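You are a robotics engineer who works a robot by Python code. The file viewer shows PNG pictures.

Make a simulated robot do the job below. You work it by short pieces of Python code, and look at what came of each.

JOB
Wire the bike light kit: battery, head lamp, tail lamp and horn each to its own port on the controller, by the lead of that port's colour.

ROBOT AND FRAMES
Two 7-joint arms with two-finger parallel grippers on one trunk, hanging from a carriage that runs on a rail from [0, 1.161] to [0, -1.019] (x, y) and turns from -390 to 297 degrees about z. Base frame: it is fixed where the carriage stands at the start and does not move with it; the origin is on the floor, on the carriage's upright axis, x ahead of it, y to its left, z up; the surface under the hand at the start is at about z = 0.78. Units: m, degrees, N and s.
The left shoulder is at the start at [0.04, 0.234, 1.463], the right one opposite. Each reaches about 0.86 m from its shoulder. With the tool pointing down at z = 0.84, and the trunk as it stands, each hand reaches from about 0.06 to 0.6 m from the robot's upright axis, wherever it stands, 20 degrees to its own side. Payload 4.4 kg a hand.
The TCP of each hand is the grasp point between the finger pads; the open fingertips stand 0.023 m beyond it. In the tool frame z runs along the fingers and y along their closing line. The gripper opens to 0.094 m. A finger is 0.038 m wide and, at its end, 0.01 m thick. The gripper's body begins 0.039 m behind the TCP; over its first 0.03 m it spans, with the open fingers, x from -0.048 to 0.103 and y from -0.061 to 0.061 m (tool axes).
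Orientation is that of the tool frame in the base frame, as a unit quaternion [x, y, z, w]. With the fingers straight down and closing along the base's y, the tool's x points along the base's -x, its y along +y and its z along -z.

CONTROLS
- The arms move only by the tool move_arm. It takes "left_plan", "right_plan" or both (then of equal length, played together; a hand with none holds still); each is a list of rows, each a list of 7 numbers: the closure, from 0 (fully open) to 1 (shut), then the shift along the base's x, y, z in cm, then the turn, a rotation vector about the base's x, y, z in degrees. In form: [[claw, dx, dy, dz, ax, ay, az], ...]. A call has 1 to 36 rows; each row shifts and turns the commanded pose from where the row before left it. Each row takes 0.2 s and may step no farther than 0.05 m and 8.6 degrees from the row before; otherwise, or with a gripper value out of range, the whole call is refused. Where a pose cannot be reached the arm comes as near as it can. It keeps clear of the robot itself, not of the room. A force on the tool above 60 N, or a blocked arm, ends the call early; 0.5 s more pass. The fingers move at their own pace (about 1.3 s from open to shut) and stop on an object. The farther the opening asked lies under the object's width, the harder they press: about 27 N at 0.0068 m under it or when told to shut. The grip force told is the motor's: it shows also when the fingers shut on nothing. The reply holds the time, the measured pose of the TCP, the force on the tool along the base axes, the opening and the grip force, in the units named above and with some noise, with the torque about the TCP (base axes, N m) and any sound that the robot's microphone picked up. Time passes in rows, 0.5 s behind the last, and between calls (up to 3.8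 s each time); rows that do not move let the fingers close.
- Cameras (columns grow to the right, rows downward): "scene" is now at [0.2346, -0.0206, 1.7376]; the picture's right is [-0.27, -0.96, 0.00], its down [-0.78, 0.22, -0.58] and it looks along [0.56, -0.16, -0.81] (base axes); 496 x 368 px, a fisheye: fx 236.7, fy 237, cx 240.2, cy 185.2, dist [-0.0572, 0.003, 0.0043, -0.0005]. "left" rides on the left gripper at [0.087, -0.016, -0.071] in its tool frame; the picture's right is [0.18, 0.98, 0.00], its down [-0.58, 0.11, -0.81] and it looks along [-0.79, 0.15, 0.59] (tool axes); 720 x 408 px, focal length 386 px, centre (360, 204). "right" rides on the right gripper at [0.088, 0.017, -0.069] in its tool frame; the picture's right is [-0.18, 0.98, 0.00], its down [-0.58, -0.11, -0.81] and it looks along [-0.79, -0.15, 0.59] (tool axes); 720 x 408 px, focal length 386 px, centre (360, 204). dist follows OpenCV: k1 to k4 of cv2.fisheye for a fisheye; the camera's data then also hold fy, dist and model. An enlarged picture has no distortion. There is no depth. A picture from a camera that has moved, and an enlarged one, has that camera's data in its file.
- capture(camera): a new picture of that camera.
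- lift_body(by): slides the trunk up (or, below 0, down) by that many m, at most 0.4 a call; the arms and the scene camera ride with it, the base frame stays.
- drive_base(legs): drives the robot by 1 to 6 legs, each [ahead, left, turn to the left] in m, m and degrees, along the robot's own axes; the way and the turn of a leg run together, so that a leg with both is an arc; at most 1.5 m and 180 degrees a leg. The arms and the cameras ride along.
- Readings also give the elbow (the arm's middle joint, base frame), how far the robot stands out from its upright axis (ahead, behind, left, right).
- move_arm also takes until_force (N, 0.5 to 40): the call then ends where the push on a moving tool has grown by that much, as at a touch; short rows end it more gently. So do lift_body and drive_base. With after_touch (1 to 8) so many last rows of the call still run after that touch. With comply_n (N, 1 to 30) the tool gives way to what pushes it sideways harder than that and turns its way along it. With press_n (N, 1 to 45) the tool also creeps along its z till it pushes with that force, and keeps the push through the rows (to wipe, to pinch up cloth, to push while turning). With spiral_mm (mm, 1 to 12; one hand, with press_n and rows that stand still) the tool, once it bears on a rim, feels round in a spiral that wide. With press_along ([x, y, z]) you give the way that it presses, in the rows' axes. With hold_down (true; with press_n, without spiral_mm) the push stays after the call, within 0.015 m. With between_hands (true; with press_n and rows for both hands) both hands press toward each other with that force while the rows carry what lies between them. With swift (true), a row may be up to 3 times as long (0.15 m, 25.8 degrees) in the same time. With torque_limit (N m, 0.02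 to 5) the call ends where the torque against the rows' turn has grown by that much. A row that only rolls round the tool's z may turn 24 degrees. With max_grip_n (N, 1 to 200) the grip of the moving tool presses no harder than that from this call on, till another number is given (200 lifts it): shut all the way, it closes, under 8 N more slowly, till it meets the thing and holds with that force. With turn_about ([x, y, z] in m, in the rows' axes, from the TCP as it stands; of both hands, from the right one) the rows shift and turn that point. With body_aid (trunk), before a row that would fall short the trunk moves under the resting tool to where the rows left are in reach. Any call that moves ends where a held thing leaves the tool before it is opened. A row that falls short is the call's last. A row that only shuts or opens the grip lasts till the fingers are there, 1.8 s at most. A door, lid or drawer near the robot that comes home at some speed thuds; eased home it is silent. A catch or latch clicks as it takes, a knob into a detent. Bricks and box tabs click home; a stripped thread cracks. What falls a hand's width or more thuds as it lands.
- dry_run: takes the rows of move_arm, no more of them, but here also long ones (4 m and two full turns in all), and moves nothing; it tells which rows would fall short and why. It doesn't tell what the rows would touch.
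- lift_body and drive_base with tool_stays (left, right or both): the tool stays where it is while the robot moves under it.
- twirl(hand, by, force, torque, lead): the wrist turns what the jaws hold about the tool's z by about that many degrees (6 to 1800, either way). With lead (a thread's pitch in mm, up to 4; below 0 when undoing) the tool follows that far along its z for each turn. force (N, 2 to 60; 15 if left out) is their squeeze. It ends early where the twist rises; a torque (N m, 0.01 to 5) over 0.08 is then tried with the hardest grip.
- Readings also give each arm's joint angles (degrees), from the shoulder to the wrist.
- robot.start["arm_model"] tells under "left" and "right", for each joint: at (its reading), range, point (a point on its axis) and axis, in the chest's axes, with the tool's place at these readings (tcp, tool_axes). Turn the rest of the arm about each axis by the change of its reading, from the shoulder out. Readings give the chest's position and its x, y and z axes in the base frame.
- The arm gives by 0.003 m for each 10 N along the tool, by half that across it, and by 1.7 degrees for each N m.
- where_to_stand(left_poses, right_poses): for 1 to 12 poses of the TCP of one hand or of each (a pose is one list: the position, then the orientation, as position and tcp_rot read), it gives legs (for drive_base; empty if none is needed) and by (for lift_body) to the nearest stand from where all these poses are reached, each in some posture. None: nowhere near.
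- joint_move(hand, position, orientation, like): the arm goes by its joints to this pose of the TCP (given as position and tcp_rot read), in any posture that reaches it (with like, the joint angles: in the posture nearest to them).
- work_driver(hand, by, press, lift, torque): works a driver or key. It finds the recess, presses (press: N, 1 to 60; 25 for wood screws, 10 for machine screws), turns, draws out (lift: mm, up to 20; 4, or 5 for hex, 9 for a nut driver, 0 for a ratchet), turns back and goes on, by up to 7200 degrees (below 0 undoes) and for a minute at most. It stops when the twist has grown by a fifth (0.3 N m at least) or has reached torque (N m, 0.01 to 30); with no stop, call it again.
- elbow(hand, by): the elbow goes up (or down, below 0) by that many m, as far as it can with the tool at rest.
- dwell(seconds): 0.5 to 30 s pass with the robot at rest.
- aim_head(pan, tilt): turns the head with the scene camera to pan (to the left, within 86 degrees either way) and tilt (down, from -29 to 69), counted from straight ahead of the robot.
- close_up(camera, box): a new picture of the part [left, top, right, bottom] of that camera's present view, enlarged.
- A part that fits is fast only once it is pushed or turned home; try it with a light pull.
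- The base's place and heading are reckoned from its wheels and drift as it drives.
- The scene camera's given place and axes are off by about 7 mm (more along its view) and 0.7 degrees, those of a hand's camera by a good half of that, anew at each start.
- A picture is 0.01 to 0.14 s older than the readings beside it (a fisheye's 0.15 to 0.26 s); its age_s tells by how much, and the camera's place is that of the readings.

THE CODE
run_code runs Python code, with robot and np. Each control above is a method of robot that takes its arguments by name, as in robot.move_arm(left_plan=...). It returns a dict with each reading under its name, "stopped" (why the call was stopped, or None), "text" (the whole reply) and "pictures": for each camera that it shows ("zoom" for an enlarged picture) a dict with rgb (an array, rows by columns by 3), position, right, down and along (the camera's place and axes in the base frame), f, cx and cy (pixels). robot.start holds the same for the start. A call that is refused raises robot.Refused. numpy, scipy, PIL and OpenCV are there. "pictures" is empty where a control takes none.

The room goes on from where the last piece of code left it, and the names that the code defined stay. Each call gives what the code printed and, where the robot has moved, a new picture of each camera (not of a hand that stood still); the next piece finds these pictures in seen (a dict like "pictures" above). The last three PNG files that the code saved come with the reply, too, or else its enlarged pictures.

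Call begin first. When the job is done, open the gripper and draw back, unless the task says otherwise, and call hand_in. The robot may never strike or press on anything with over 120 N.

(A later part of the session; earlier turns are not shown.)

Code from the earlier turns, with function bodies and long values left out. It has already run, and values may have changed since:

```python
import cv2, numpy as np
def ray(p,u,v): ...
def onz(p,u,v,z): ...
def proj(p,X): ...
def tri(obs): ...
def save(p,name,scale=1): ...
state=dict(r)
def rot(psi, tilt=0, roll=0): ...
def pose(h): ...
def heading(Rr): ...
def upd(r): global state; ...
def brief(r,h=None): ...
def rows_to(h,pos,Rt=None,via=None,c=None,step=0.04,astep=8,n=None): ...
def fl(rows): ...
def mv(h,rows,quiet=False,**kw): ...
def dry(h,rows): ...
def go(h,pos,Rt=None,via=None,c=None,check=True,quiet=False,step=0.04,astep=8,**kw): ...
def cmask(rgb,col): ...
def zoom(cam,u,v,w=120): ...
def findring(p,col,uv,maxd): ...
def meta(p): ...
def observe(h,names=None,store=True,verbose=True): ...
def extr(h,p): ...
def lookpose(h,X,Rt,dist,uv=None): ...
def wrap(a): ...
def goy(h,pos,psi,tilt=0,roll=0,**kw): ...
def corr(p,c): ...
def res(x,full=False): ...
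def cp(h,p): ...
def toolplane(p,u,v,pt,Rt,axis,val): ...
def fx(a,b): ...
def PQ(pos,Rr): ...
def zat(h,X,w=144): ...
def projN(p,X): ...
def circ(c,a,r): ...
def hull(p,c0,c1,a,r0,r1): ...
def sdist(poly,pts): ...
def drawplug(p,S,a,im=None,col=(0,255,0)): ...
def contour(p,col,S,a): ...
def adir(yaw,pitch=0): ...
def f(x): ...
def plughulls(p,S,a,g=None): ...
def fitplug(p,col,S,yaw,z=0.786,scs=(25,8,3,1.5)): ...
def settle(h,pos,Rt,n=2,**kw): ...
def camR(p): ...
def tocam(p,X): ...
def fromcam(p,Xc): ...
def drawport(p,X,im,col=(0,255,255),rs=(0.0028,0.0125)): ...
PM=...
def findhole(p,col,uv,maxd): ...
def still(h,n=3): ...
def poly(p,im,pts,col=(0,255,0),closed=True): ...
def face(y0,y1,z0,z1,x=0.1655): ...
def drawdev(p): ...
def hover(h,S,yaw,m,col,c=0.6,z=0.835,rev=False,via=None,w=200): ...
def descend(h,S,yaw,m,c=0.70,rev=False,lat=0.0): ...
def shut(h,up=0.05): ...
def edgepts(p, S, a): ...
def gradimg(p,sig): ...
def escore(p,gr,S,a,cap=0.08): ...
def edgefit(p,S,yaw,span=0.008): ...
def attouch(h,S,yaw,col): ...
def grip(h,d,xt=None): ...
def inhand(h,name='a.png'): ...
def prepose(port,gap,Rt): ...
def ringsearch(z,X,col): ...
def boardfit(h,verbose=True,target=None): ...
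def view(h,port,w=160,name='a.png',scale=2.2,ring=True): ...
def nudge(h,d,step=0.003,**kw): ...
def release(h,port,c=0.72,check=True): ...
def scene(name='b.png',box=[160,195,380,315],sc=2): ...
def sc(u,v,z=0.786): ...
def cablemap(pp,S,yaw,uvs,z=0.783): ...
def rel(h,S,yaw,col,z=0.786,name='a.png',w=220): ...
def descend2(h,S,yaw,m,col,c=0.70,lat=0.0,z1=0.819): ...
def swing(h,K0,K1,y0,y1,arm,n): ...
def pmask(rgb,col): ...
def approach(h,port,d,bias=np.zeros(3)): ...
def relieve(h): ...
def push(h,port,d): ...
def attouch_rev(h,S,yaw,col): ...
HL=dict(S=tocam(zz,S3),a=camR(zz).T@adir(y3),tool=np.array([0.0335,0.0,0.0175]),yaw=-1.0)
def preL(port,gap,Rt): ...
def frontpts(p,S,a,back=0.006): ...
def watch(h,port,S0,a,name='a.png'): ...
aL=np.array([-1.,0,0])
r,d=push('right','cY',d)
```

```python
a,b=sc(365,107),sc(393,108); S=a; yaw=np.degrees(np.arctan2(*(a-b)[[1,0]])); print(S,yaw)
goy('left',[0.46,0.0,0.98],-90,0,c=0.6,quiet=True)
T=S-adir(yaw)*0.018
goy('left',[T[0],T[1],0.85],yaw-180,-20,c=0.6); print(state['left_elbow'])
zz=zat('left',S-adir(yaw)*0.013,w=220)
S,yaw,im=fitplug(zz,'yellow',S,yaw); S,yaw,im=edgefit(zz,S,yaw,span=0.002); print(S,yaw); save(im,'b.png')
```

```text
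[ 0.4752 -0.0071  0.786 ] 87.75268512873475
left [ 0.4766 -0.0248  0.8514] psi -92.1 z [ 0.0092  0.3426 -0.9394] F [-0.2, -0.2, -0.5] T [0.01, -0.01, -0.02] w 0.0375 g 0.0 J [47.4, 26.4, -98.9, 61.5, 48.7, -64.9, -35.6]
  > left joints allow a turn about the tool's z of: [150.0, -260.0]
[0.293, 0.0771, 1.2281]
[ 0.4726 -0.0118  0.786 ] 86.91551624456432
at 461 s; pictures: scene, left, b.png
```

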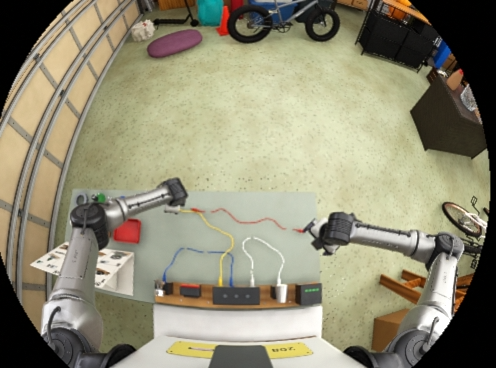

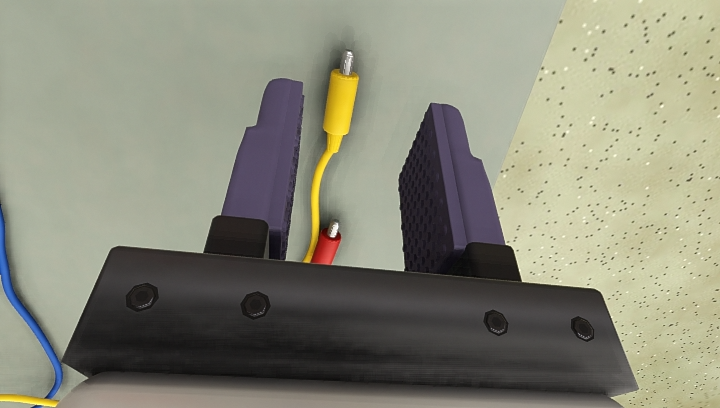

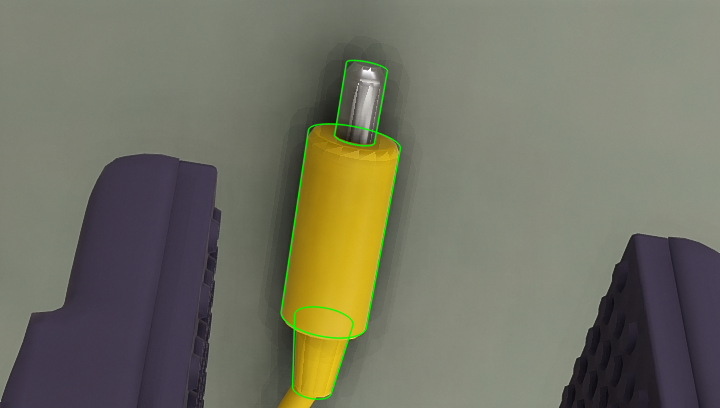

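```python
descend('left',S,yaw,0.013,c=0.66,rev=True)
zz=zat('left',S-adir(yaw)*0.010,w=300); Sr=fromcam(zz,HL['S'])
S2,y2,im=fitplug(zz,'yellow',S,yaw,z=Sr[2]+0.0005); S2,y2,im=edgefit(zz,S2,y2,span=0.002); save(im,'b.png')
pt,Rt=pose('left'); d=Rt.inv().apply(S2-Sr); print(Sr,d*1000,wrap(y2+180-heading(Rt)))
if pt[2]<0.8055 and np.linalg.norm(d)<0.008:
    sh=Rt.apply([d[0]+0.001,d[1],0])*100
    mv('left',[[0.66,0,0,0.05,0,0,0],[0.66,sh[0],sh[1],0,0,0,0]],quiet=True)
    mv('left',[[1,0,0,0,0,0,0]]*2)
    zz=zat('left',S2-adir(y2)*0.005,w=300); Sr=fromcam(zz,HL['S'])
    S3,y3,im=fitplug(zz,'yellow',S2,y2,z=Sr[2]); S3,y3,im=edgefit(zz,S3,y3,span=0.002); save(im,'a.png')
    pt,Rt=pose('left'); d=Rt.inv().apply(S3-Sr); print(d*1000,wrap(y3+180-heading(Rt)))
```

```text
left [ 0.4721 -0.045   0.8039] psi -93.2 z [ 0.0001  0.0028 -1.    ] F [-0.5, 0.1, 0.9] T [-0.02, 0.0, 0.01] w 0.0323 g 0.1 J [41.8, 24.8, -92.9, 50.6, 64.8, -45.9, -55.6]
STOPPED stopped in row 9 (left hand): the force on the tool changed by as much as was asked; the commanded pose now lies on the row's line, as far along as the tool got
  > left joints allow a turn about the tool's z of: [120.0, -280.0]
  > stopped in row 9 (left hand): the force on the tool changed by as much as was asked; the commanded pose now lies on the row's line, as far along as the tool got
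[ 0.4739 -0.0111  0.7857] [-0.4318 -0.8278 -0.5012] -0.10383762783567363
left [ 0.4694 -0.0426  0.8032] psi -93.2 z [ 0.0029  0.0028 -1.    ] F [0.6, 0.6, -0.6] T [-0.01, 0.01, 0.03] w 0.0105 g 26.7 J [41.8, 25.0, -92.9, 50.9, 64.6, -45.9, -55.4]
  > left joints allow a turn about the tool's z of: [120.0, -280.0]
[-1.7478 -0.5922 -0.0067] 0.999098410022043
at 468 s; pictures: scene, left, b.png, a.png
```

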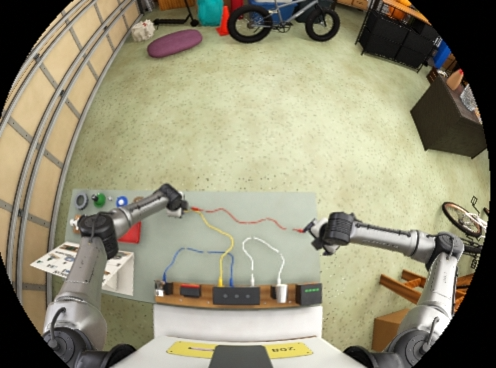

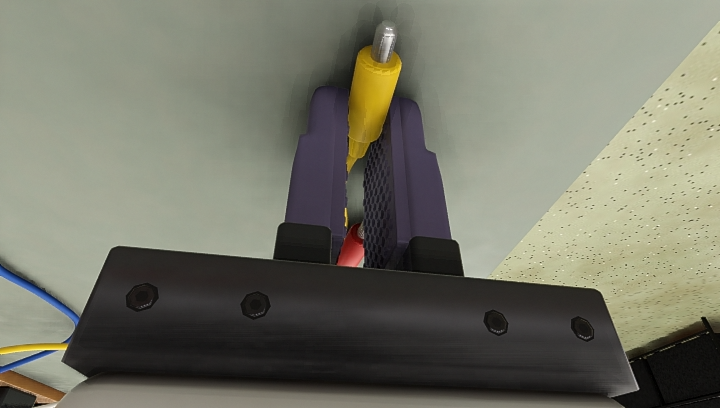

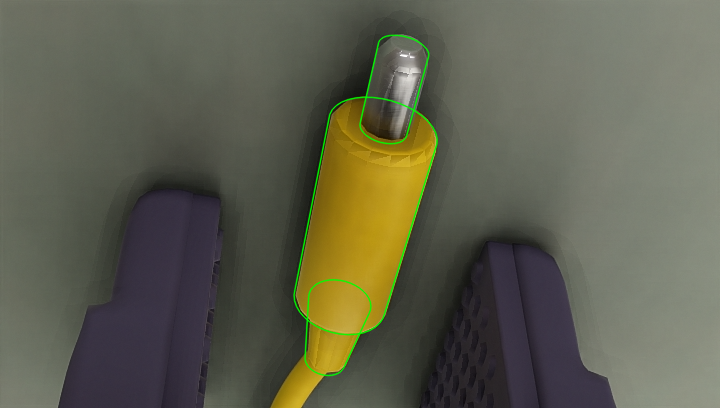

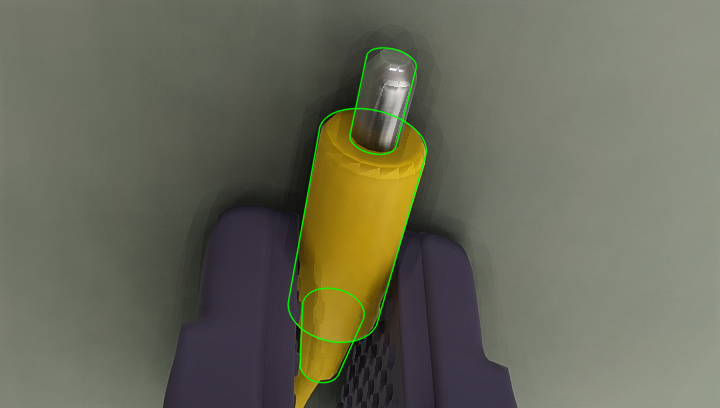

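```python
HL2=dict(HL); HL['tool']=np.array([0.0318,0,0.0175])
RtL=rot(-0.8,0,0)
mv('left',[[1,-0.4,0,0.8,0,0,0]]*8,quiet=True)
goy('left',[0.34,-0.07,0.89],-35,step=0.015,astep=5,quiet=True)
goy('left',preL('tail',0.025,RtL)+[0,0,0.04],-0.8,step=0.015,astep=5,quiet=True)
go('left',preL('tail',0.015,RtL),RtL,step=0.006,until_force=3); print(state['left_elbow'])
Ro=rot(124,33); po=lookpose('right',PM['tail']+[0.01,0,0],Ro,0.31); print(po)
goy('right',[0.31,-0.38,0.97],124,25,quiet=True)
goy('right',po,124,33,step=0.02); mv('right',still('right'),quiet=True)
pt,Rt=pose('left'); S0=pt+Rt.apply(HL['tool']); print((S0-PM['tail'])*1000)
w1,im1=watch('right','tail',S0,aL)
Ro2=rot(107,33); po2=lookpose('right',PM['tail']+[0.01,0,0],Ro2,0.36); print(po2)
save(im1,'a.png',1.4)
```

```text
left [ 0.2217 -0.1198  0.8451] psi -1.0 z [-0.0061 -0.0079 -1.    ] F [0.5, 0.1, -0.3] T [0.01, 0.0, -0.01] w 0.0105 g 27.1 J [12.9, 38.5, -77.8, 100.6, 22.6, -66.4, 69.6]
  > left joints allow a turn about the tool's z of: [290.0, -170.0]
[0.119, 0.1517, 1.1628]
[ 0.2772 -0.2742  0.9066]
right [ 0.2775 -0.2729  0.9076] psi 123.7 z [-0.2977  0.4527 -0.8405] F [-0.1, 0.4, 0.7] T [-0.01, -0.03, -0.04] w 0.0942 g 0.0 J [31.9, 21.6, -87.0, 89.9, 64.4, -54.0, -62.1]
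  > right joints allow a turn about the tool's z of: [270.0, -120.0]
[24.0695 -0.4296 -0.1104]
shift px (np.float64(2.25), np.float64(9.5)) S-port (nearest on ray) [23.7406 -0.1689  1.0003] ray [-0.4494  0.8309 -0.3282]
[ 0.2381 -0.3435  0.9211]
at 481 s; pictures: scene, right, left, a.png
```

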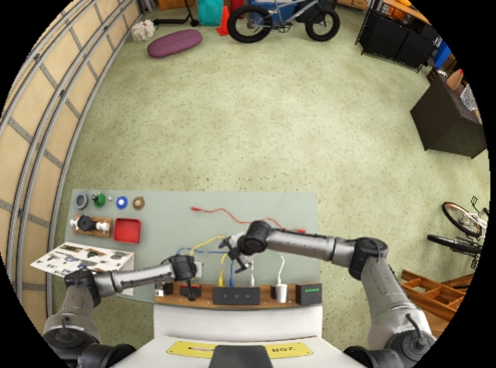

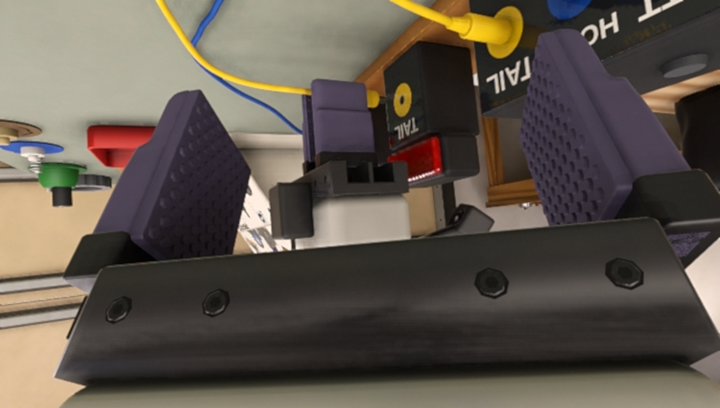

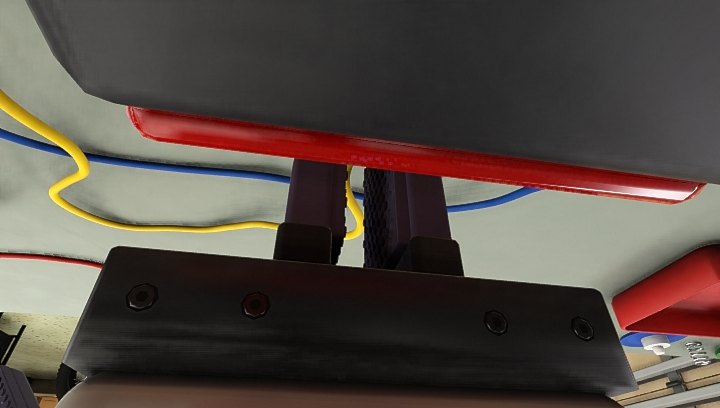

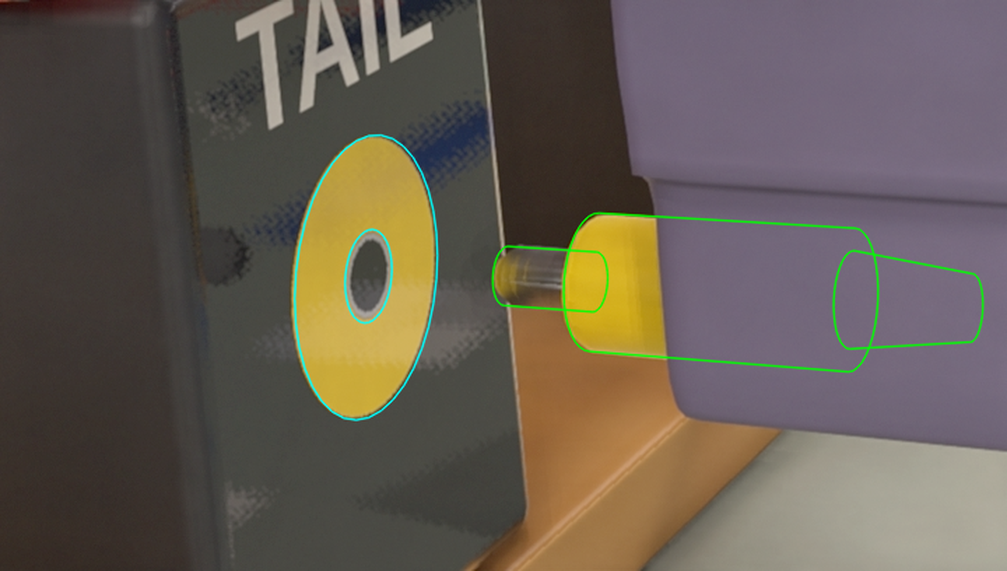

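```python
goy('right',po2+[0.004,0,0],107,33,step=0.02,astep=5); mv('right',still('right'),quiet=True)
w2,im2=watch('right','tail',S0,aL)
X,res_=tri([w1,w2]); print((X-PM['tail'])*1000,res_)
save(im2,'a.png',1.4)
```

```text
right [ 0.2426 -0.3447  0.9204] psi 107.2 z [-0.1609  0.5189 -0.8396] F [-0.7, 0.2, -0.3] T [0.0, 0.0, 0.0] w 0.0942 g 0.0 J [24.7, 35.4, -84.0, 104.6, 52.2, -47.4, -43.5]
  > right joints allow a turn about the tool's z of: [270.0, -220.0]
shift px (np.float64(5.5), np.float64(6.0)) S-port (nearest on ray) [23.3057 -0.2916  0.7935] ray [-0.2018  0.9283 -0.3122]
[22.9536  1.2891  0.3425] [array([-0.1, -0.6]), array([0.1, 0.5])]
at 483 s; pictures: scene, right, a.png
```

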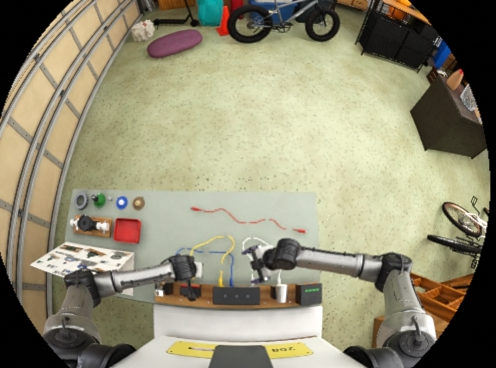

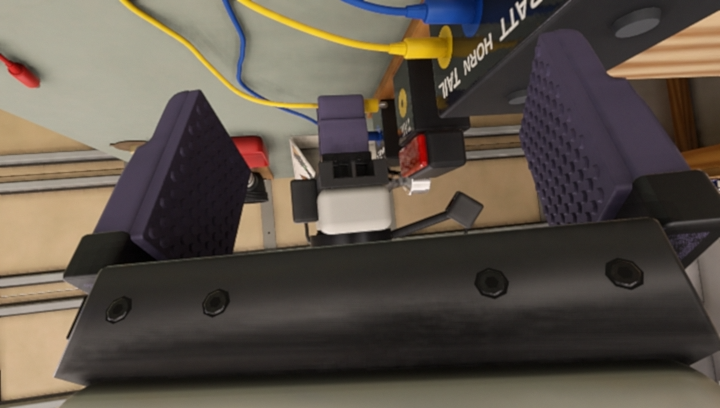

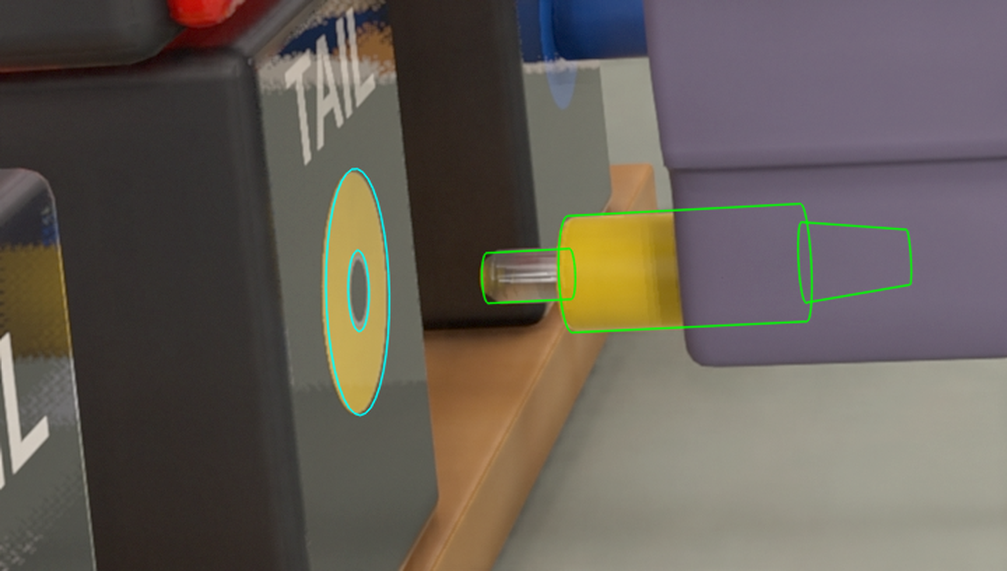

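```python
goy('right',po,124,33,step=0.02,astep=5,quiet=True)
nudge('left',[-0.0105,-0.0013,-0.0003],step=0.002,until_force=3); mv('left',still('left'),quiet=True)
S0=PM['tail']+[0.0125,0,0]
w,im1=watch('right','tail',S0,aL)
if np.linalg.norm(proj(w[0],S0)-w[1:])<9:
    r=mv('left',[[1,-0.06,0,0,0,0,0]]*16,until_force=3.5,quiet=True); mv('left',still('left',4))
z=zat('right',PM['tail']+[0.012,0,0],w=120)
save(np.vstack([im1,(255*(z['rgb'][::-1,::-1]/255.)**0.7).astype(np.uint8)]),'a.png',1.4)
```

```text
left [ 0.2104 -0.1209  0.8451] psi -0.9 z [-0.0061 -0.01   -0.9999] F [0.4, 0.3, 0.1] T [0.01, -0.03, -0.01] w 0.0105 g 27.3 J [11.8, 38.6, -78.0, 101.3, 21.4, -66.4, 70.5]
  > left joints allow a turn about the tool's z of: [290.0, -170.0]
shift px (np.float64(1.5), np.float64(-3.0)) S-port (nearest on ray) [12.3561 -0.2109 -0.325 ] ray [-0.4783  0.8182 -0.3191]
left [ 0.2072 -0.1204  0.8447] psi -1.1 z [-0.0041 -0.006  -1.    ] F [1.6, 0.2, -0.6] T [-0.03, -0.07, -0.01] w 0.0105 g 27.3 J [11.1, 38.9, -78.1, 101.8, 20.5, -66.5, 71.0]
  > left joints allow a turn about the tool's z of: [300.0, -170.0]
at 490 s; pictures: scene, right, left, a.png
```

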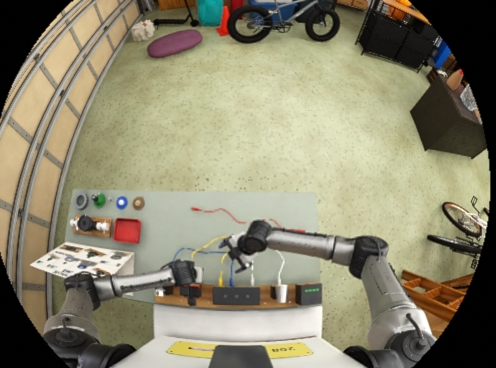

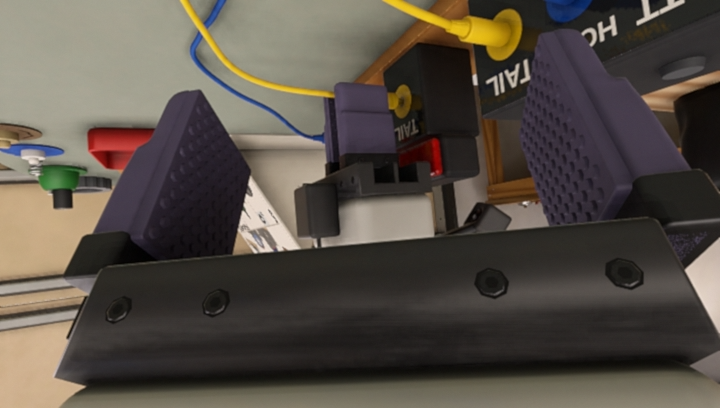

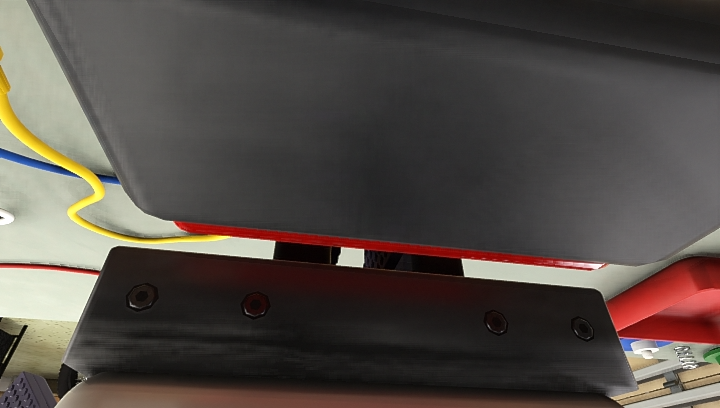

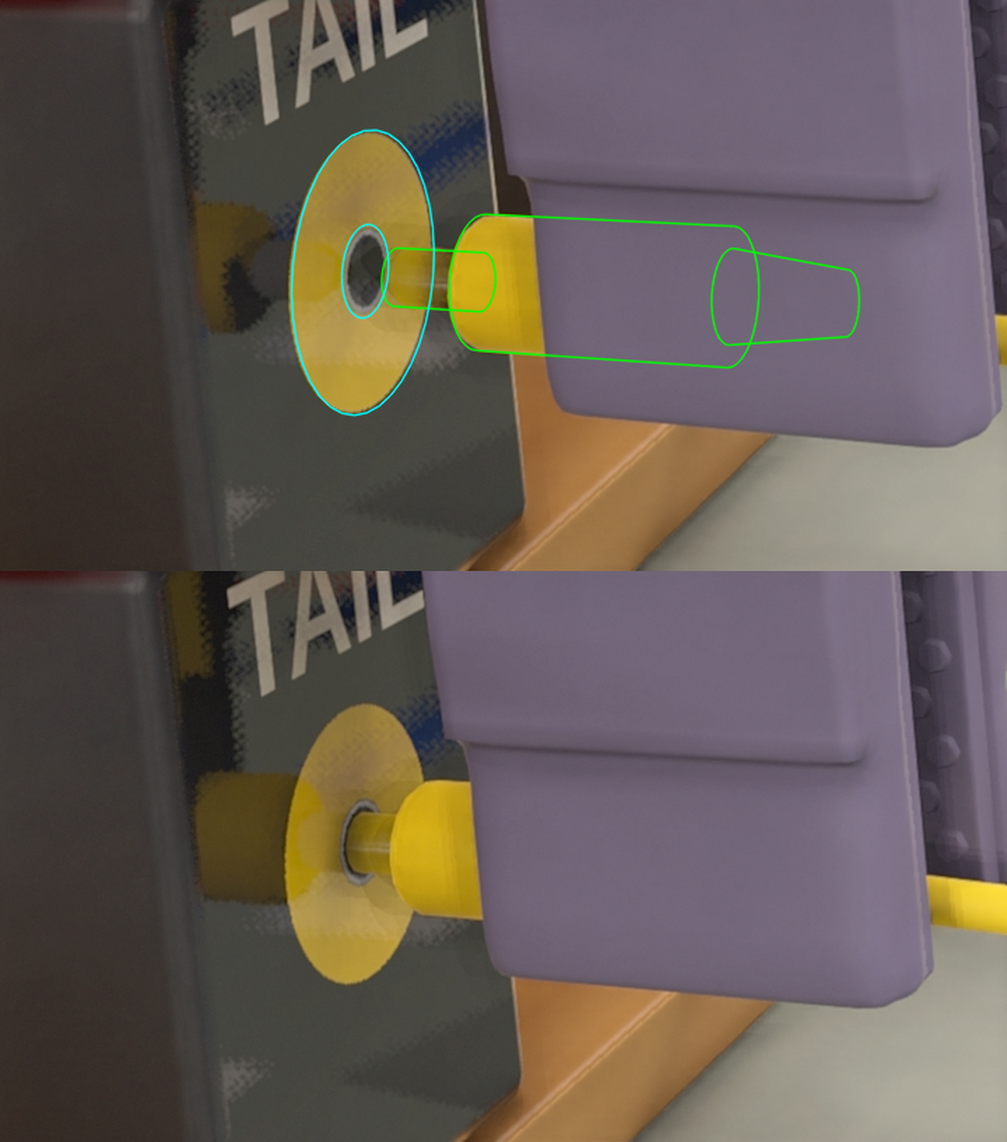

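```python
r=mv('left',[[1,-0.06,0,0,0,0,0]]*26,until_force=14)
z=zat('right',PM['tail']+[0.012,0,0],w=120)
save((255*(z['rgb'][::-1,::-1]/255.)**0.7).astype(np.uint8),'a.png',1.4)
```

```text
left [ 0.1987 -0.1196  0.8446] psi -0.9 z [ 0.0119 -0.0101 -0.9999] F [14.3, -0.4, -0.3] T [-0.01, -0.23, 0.07] w 0.0105 g 26.9 J [9.8, 39.3, -78.1, 102.8, 18.3, -66.3, 72.2]
  > left joints allow a turn about the tool's z of: [300.0, -170.0]
  > heard: snap
at 496 s; pictures: scene, left, a.png
```

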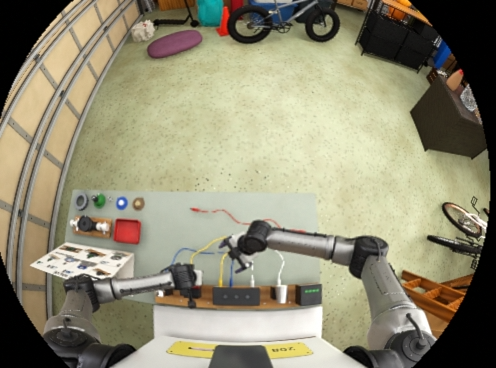

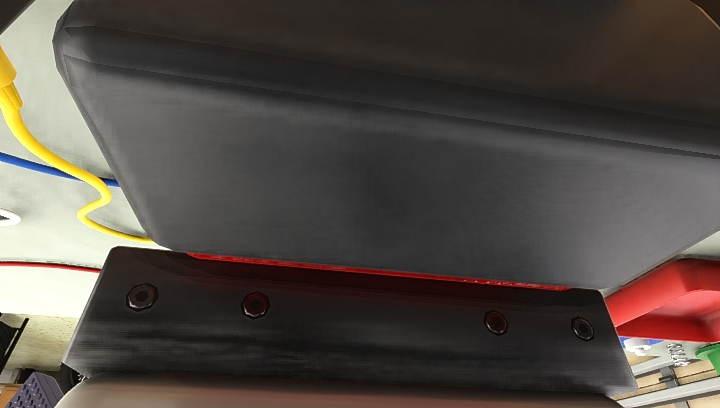

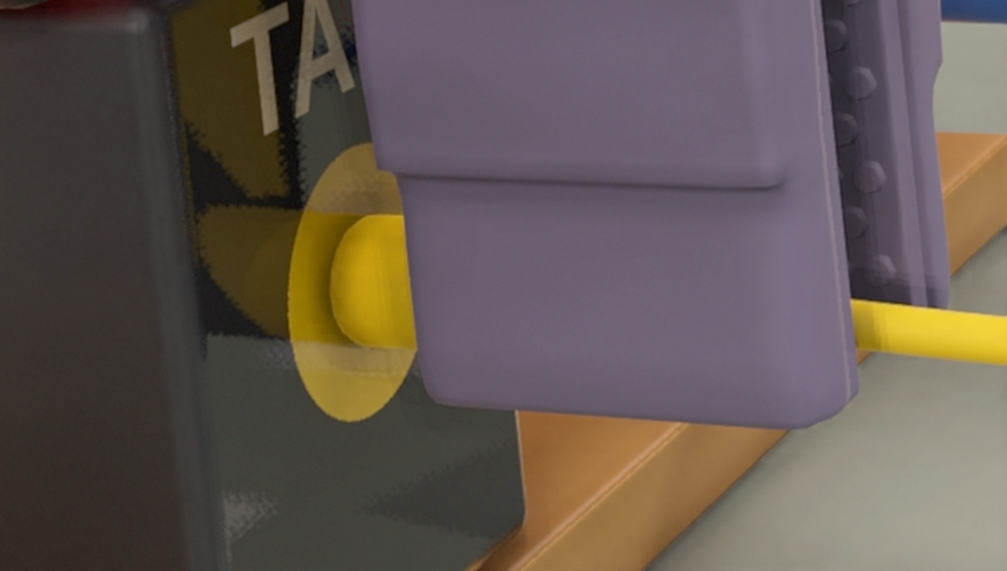

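```python
goy('right',[0.30,-0.34,0.95],125,25,step=0.025,quiet=True)
if release('left','tail',check=False):
    goy('left',[0.28,-0.08,1.0],0,0,step=0.02,astep=5,quiet=True)
    goy('left',[0.38,0.10,1.12],-60,0,c=0.0,quiet=True); print(state['left_elbow'])
    save(zat('right',PM['tail']+[0.012,0,0],w=120)['rgb'][::-1,::-1],'a.png')
    goy('right',[0.32,-0.64,1.04],130,0,c=0.0,quiet=True)
    scene(box=[120,195,340,315])
```

```text
[0.1987, -0.1196, 0.8445] [9.5, -0.9, -2.3] []
[0.1988, -0.1197, 0.8442] [4.0, 1.6, -1.4] []
[0.1995, -0.119, 0.8443] [-0.4, -0.3, -0.4] []
[0.1997, -0.119, 0.844] [-4.4, 0.4, 0.8] []
left [ 0.1996 -0.119   0.8442] psi -1.0 z [-0.0061 -0.0059 -1.    ] F [0.3, 0.3, -0.4] T [0.03, 0.04, 0.02] w 0.0263 g 0.1 J [10.3, 39.0, -77.9, 102.3, 19.9, -66.6, 71.2]
  > left joints allow a turn about the tool's z of: [300.0, -170.0]
left [ 0.2117 -0.1199  0.8931] psi -1.0 z [-0.0061 -0.0059 -1.    ] F [1.0, 0.2, -0.2] T [0.03, 0.03, 0.0] w 0.0263 g 0.1 J [11.9, 41.8, -76.1, 111.3, 22.3, -73.4, 71.5]
  > left joints allow a turn about the tool's z of: [290.0, -170.0]
[0.132, 0.2923, 1.3746]
at 514 s; pictures: scene, right, left, a.png, b.png
```

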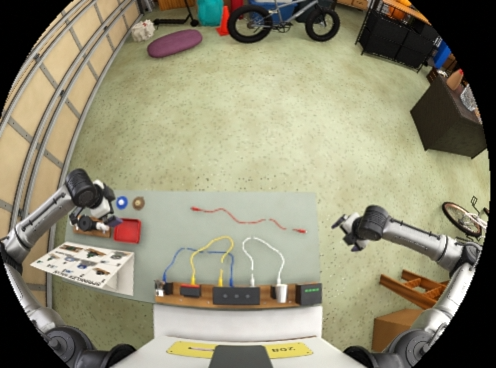

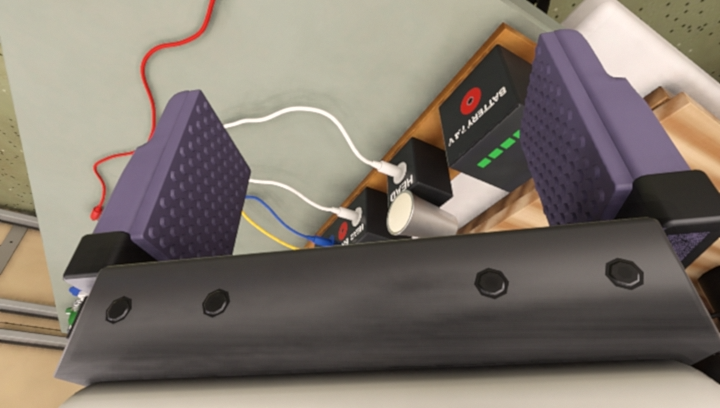

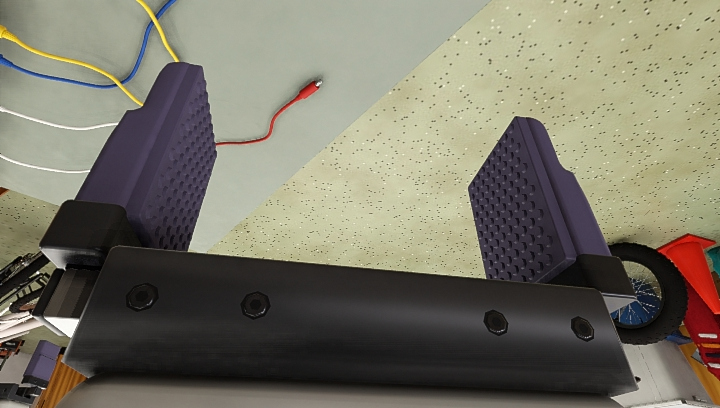

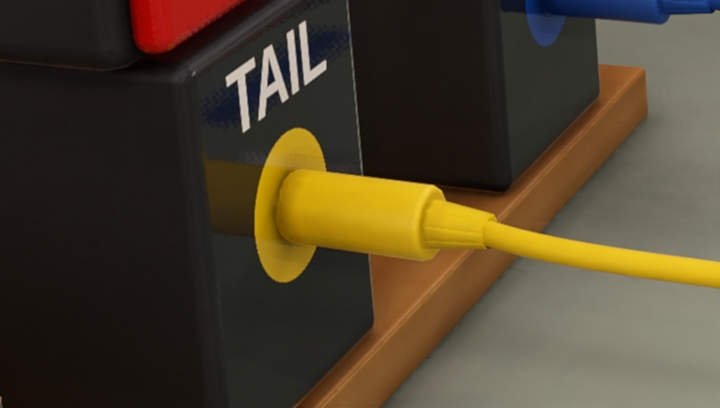

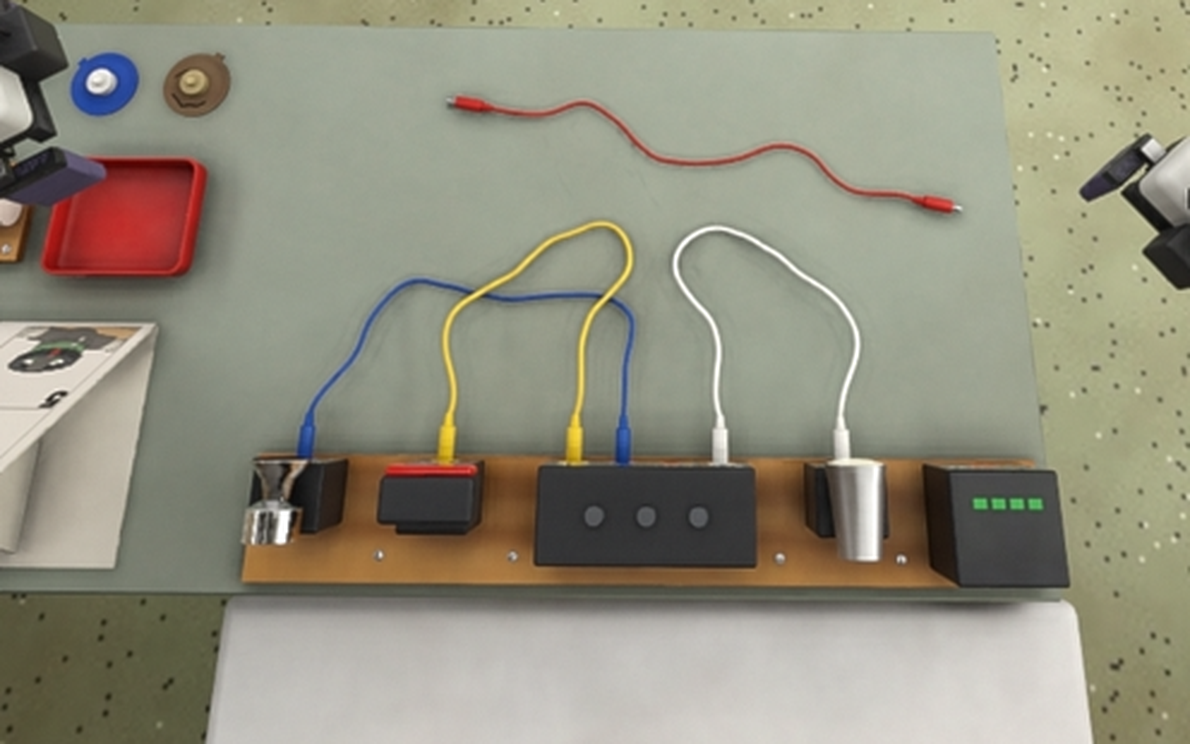

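```python
a,b=sc(952,207),sc(924,203); S=a; yaw=np.degrees(np.arctan2(*(a-b)[[1,0]]))%360; print(S,yaw)
goy('right',[0.34,-0.40,1.05],170,0,quiet=True)
r=upd(robot.drive_base(legs=[[0,-0.24,0]])); print(state['robot x, y, heading'],r['stopped'],state['right_elbow'])
upd(robot.dwell(seconds=1))
goy('right',[0.385,-0.53,0.93],220,0,c=0.6)
d_=dry('right',rows_to('right',[0.383,-0.533,0.803],rot(yaw)))
```

```text
[ 0.3782 -0.5624  0.786 ] 261.65287003462936
[-0.005, -0.5358, -0.0] None [0.2979, -0.9577, 1.2733]
right [ 0.3851 -0.5304  0.9305] psi -139.7 z [ 0.0033 -0.0031 -1.    ] F [-0.2, -0.3, -0.9] T [-0.01, 0.01, -0.01] w 0.0383 g 0.0 J [53.7, 12.1, -105.8, 84.4, 53.6, -66.9, -135.2]
  > right joints allow a turn about the tool's z of: [310.0, -50.0]
right hand would fall short: row 6 (row 6: joint 3, 7 at its end (1 is at the shoulder); short by 0.009 m and 3.0 degrees; another posture of the arm reaches the last pose; with body_aid the robot looks for a place from which the rows are in reach)
at 521 s; pictures: scene, right, left
```

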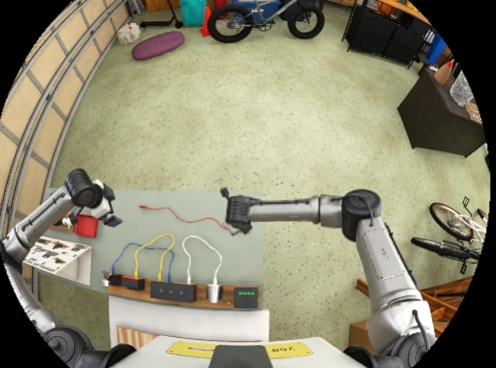

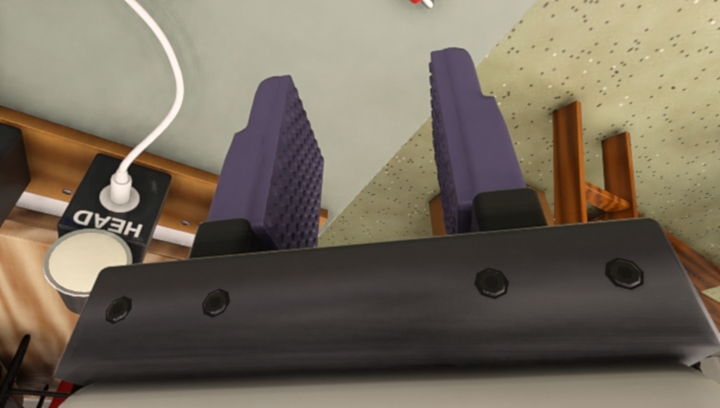

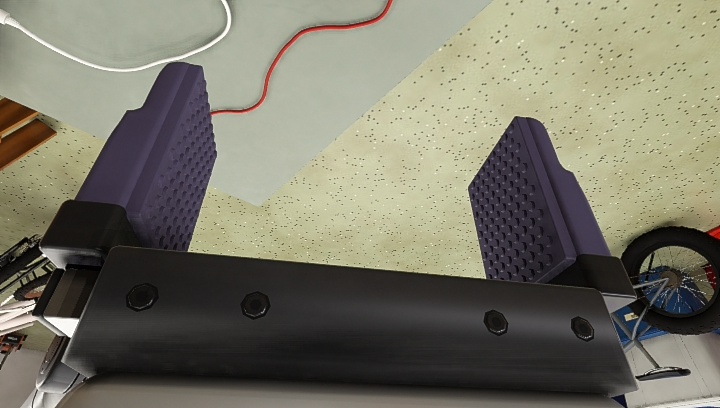

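```python
for ps in (257,253,248): print(ps,end=' '); dry('right',rows_to('right',[0.383,-0.533,0.803],rot(ps)))
for dz in (0.08,0.15): print(dz,end=' '); dry('right',rows_to('right',[0.383,-0.533,0.803+dz],rot(263)))
```

```text
257 every row is in reach
253 every row is in reach
248 every row is in reach
0.08 every row is in reach
0.15 every row is in reach
at 521 s; pictures: scene
```

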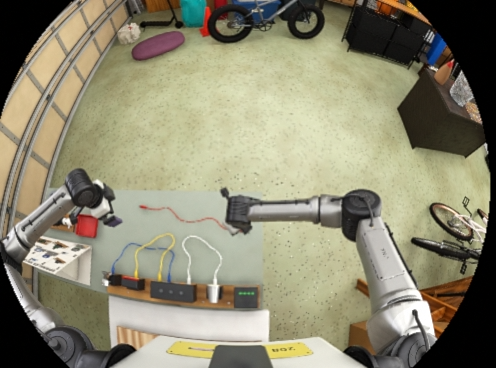

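```python
goy('right',[0.385,-0.53,1.02],220,0,c=0.6,quiet=True)
r=upd(robot.lift_body(by=-0.10)); brief(r); print(state['chest position'],state['left_elbow'],state['right_elbow'])
upd(robot.dwell(seconds=0.5))
S,yaw=hover('right',S,yaw,0.020,'red',c=0.6,z=0.84,w=260)
```

```text
left [ 0.3802 -0.1387  1.0212] psi -59.6 z [ 0.0017 -0.001  -1.    ] F [-0.5, 0.3, 0.1] T [0.01, 0.01, 0.02] w 0.0938 g 0.1 J [40.2, 74.5, -65.3, 117.6, 67.8, -74.8, -16.3]
right [ 0.3861 -0.5294  0.9202] psi -140.4 z [-0.0044  0.0005 -1.    ] F [-0.2, -0.6, -0.4] T [-0.02, 0.02, 0.03] w 0.0383 g 0.1 J [60.4, 15.7, -102.4, 97.8, 58.1, -75.4, -130.2]
[-0.0005, -0.5344, 1.3681] [0.1312, 0.056, 1.2805] [0.3574, -0.842, 1.1801]
right [ 0.3838 -0.5243  0.8398] psi -98.1 z [ 0.0015  0.0013 -1.    ] F [-0.9, -0.1, 0.2] T [0.02, -0.01, 0.05] w 0.0383 g 0.1 J [59.2, 10.0, -113.1, 85.3, 58.2, -62.6, -172.3]
  > right joints allow a turn about the tool's z of: [350.0, -10.0]
plug [ 0.3824 -0.565   0.786 ] 258.7577130246185
at 526 s; pictures: scene, right, left, a.png
```

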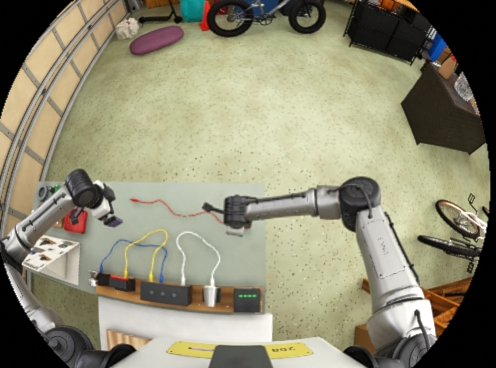

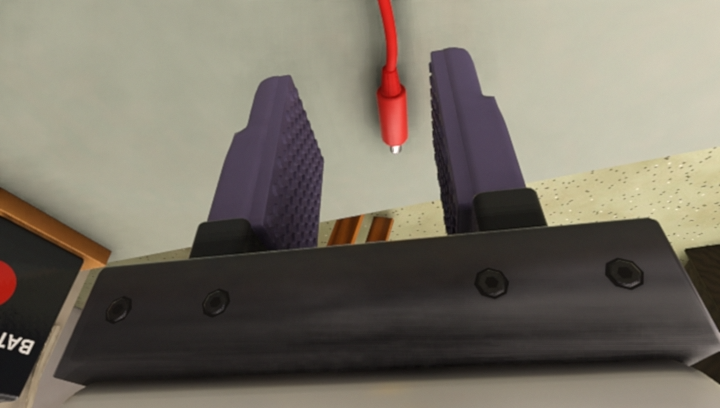

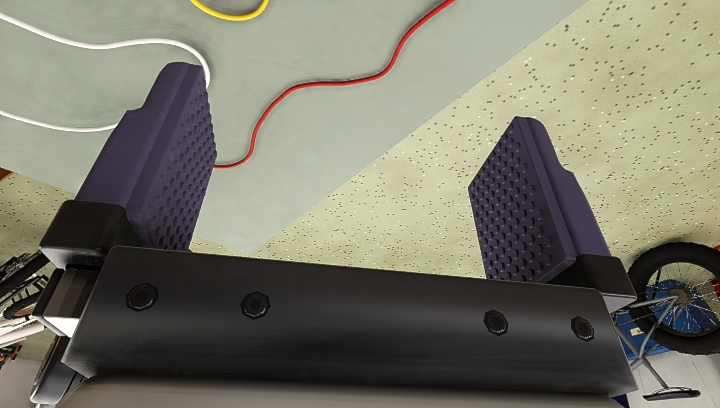

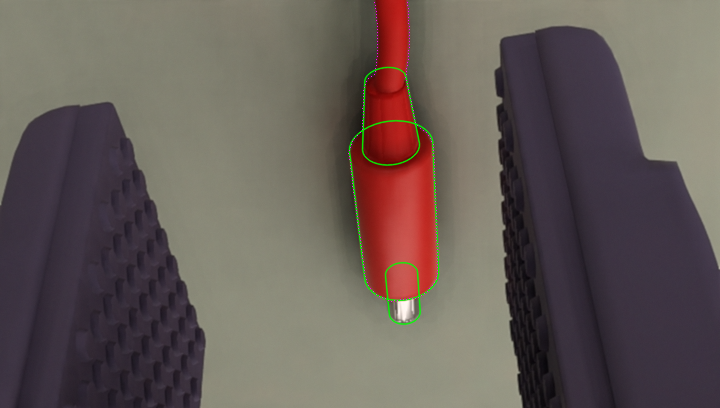

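```python
S,yaw=descend2('right',S,yaw,0.010,'red',c=0.70)
S2,y2,d=attouch('right',S,yaw,'red')
```

```text
shoulder in tool x -32.3, lateral 0.6, below 16.5, yaw off 0.3
right [ 0.3867 -0.5409  0.8024] psi -101.3 z [ 0.0013 -0.0015 -1.    ] F [0.2, 0.2, 0.6] T [-0.02, 0.04, -0.01] w 0.0283 g 0.0 J [55.9, 10.3, -113.6, 79.6, 57.0, -58.9, -172.8]
STOPPED stopped in row 9 (right hand): the force on the tool changed by as much as was asked; the commanded pose now lies on the row's line, as far along as the tool got
  > right joints allow a turn about the tool's z of: [360.0, -10.0]
  > stopped in row 9 (right hand): the force on the tool changed by as much as was asked; the commanded pose now lies on the row's line, as far along as the tool got
z 0.7862033251058468 shoulder in tool x -27.7, lateral 0.0, yaw off -0.0
at 531 s; pictures: scene, right, b.png, a.png
```

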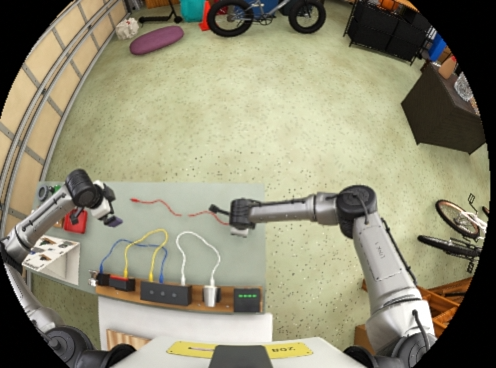

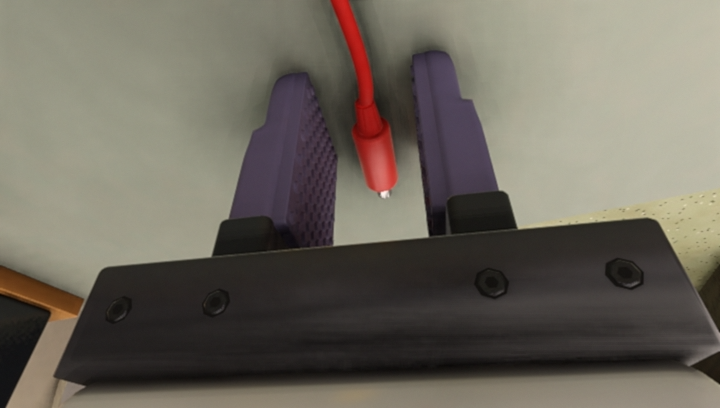

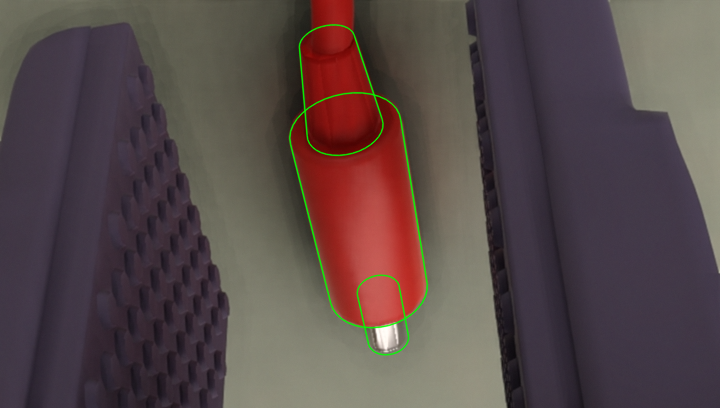

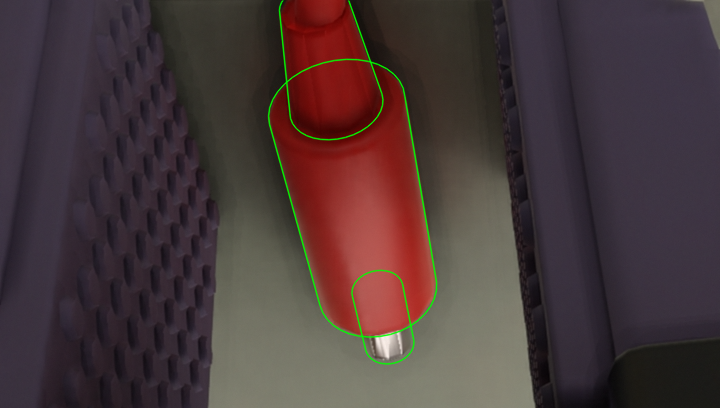

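```python
grip('right',d)
mv('right',[[1,-0.2,0,1.0,0,0,0]]*6,quiet=True)
ob=[]
for dy,gap,dz in [(0.075,0.07,0.035),(0.06,0.03,0.03),(-0.055,0.03,0.015)]:
    goy('right',prepose('bat',gap,rot(180))+[0,dy,dz],180,step=0.015,astep=5,quiet=True); mv('right',still('right'),quiet=True)
    z=zat('right',PM['bat'],144); b=findhole(z,'red',proj(z,PM['bat']),200)
    print(dy,b)
    if b: ob.append((z,b[0],b[1]))
for z,u,v in ob:
    o,dd=ray(z,u,v); print(o+dd*(PM['bat'][2]-o[2])/dd[2])
if len(ob)>1: print(tri(ob))
print(PM['bat'])
```

```text
right [ 0.3881 -0.5391  0.8033] psi -101.3 z [ 0.0013 -0.0015 -1.    ] F [-0.5, -0.3, 0.1] T [0.01, 0.0, 0.0] w 0.0104 g 27.0 J [56.7, 9.8, -114.8, 79.6, 57.7, -58.2, -172.1]
  > right joints allow a turn about the tool's z of: [360.0, -10.0]
0.075 (np.float64(368.4102894812267), np.float64(206.92848953854974), np.float64(3.452317140912151))
0.06 (np.float64(361.79470703550425), np.float64(197.51263341319975), np.float64(9.942469997097634))
-0.055 None
[ 0.1647 -0.5595  0.8281]
[ 0.1665 -0.5589  0.8281]
(array([ 0.1744, -0.5563,  0.8346]), [array([ 0.2, -0.1]), array([-0.3,  0.1])])
[ 0.1651 -0.559   0.8281]
at 543 s; pictures: scene, right, 984_zoom.png, 989_zoom.png, 994_zoom.png
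```

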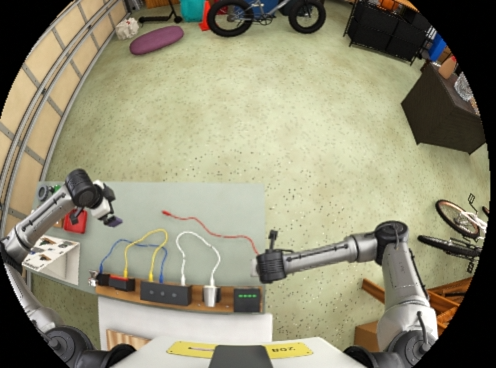

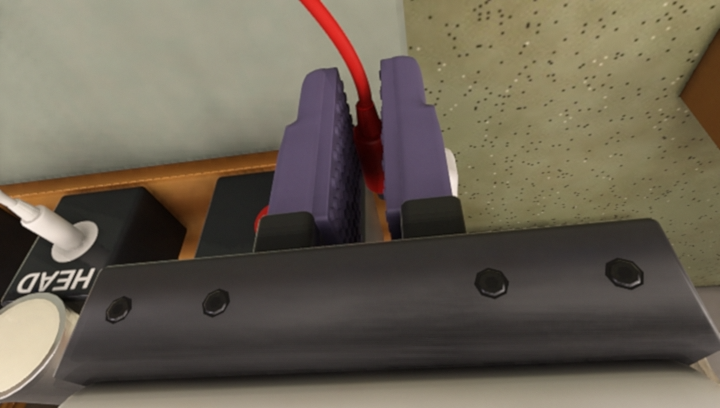

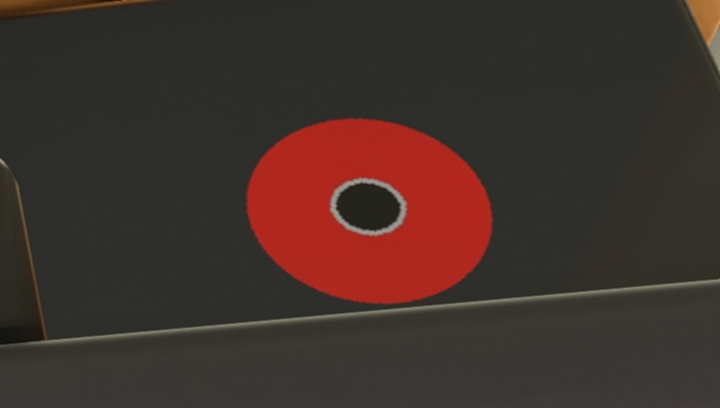

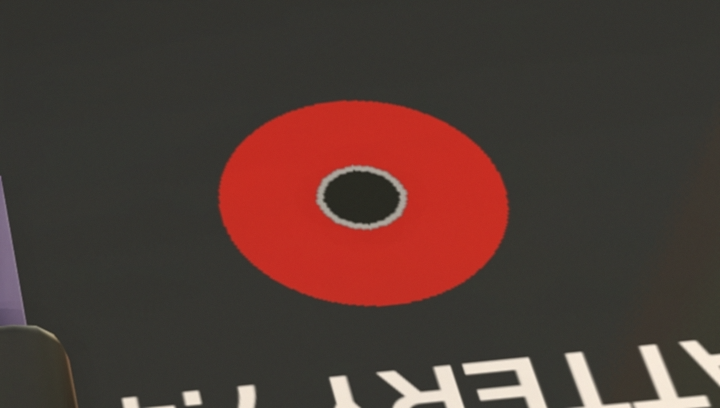

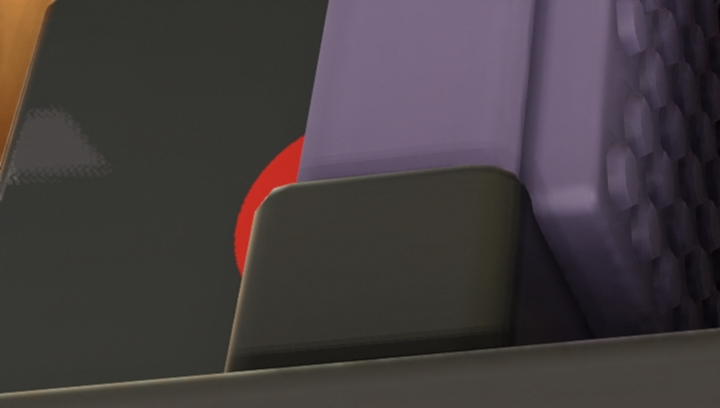

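```python
go('right',prepose('bat',0.025,rot(180)),rot(180),step=0.012,quiet=True)
go('right',prepose('bat',0.012,rot(180)),rot(180),step=0.005,until_force=3)
mv('right',still('right'),quiet=True)
d=view('right','bat',w=200)
```

```text
right [ 0.2156 -0.558   0.8438] psi 179.7 z [ 0.  0. -1.] F [0.2, 0.0, -1.3] T [0.03, 0.0, -0.01] w 0.0104 g 26.9 J [39.1, 20.9, -105.2, 110.4, 32.8, -81.1, -78.5]
  > right joints allow a turn about the tool's z of: [270.0, -130.0]
ring found at [ 0.   -0.2   2.05] score 75.6
['bat'] shift [-0.9 -0.1  1.3] rot [0.   0.03 0.  ] res [-0.  -0.1]
port-tip mm [-14.3022  -0.8325   0.8846] axis [-1.      0.0044  0.0057]
at 546 s; pictures: scene, right, a.png
```

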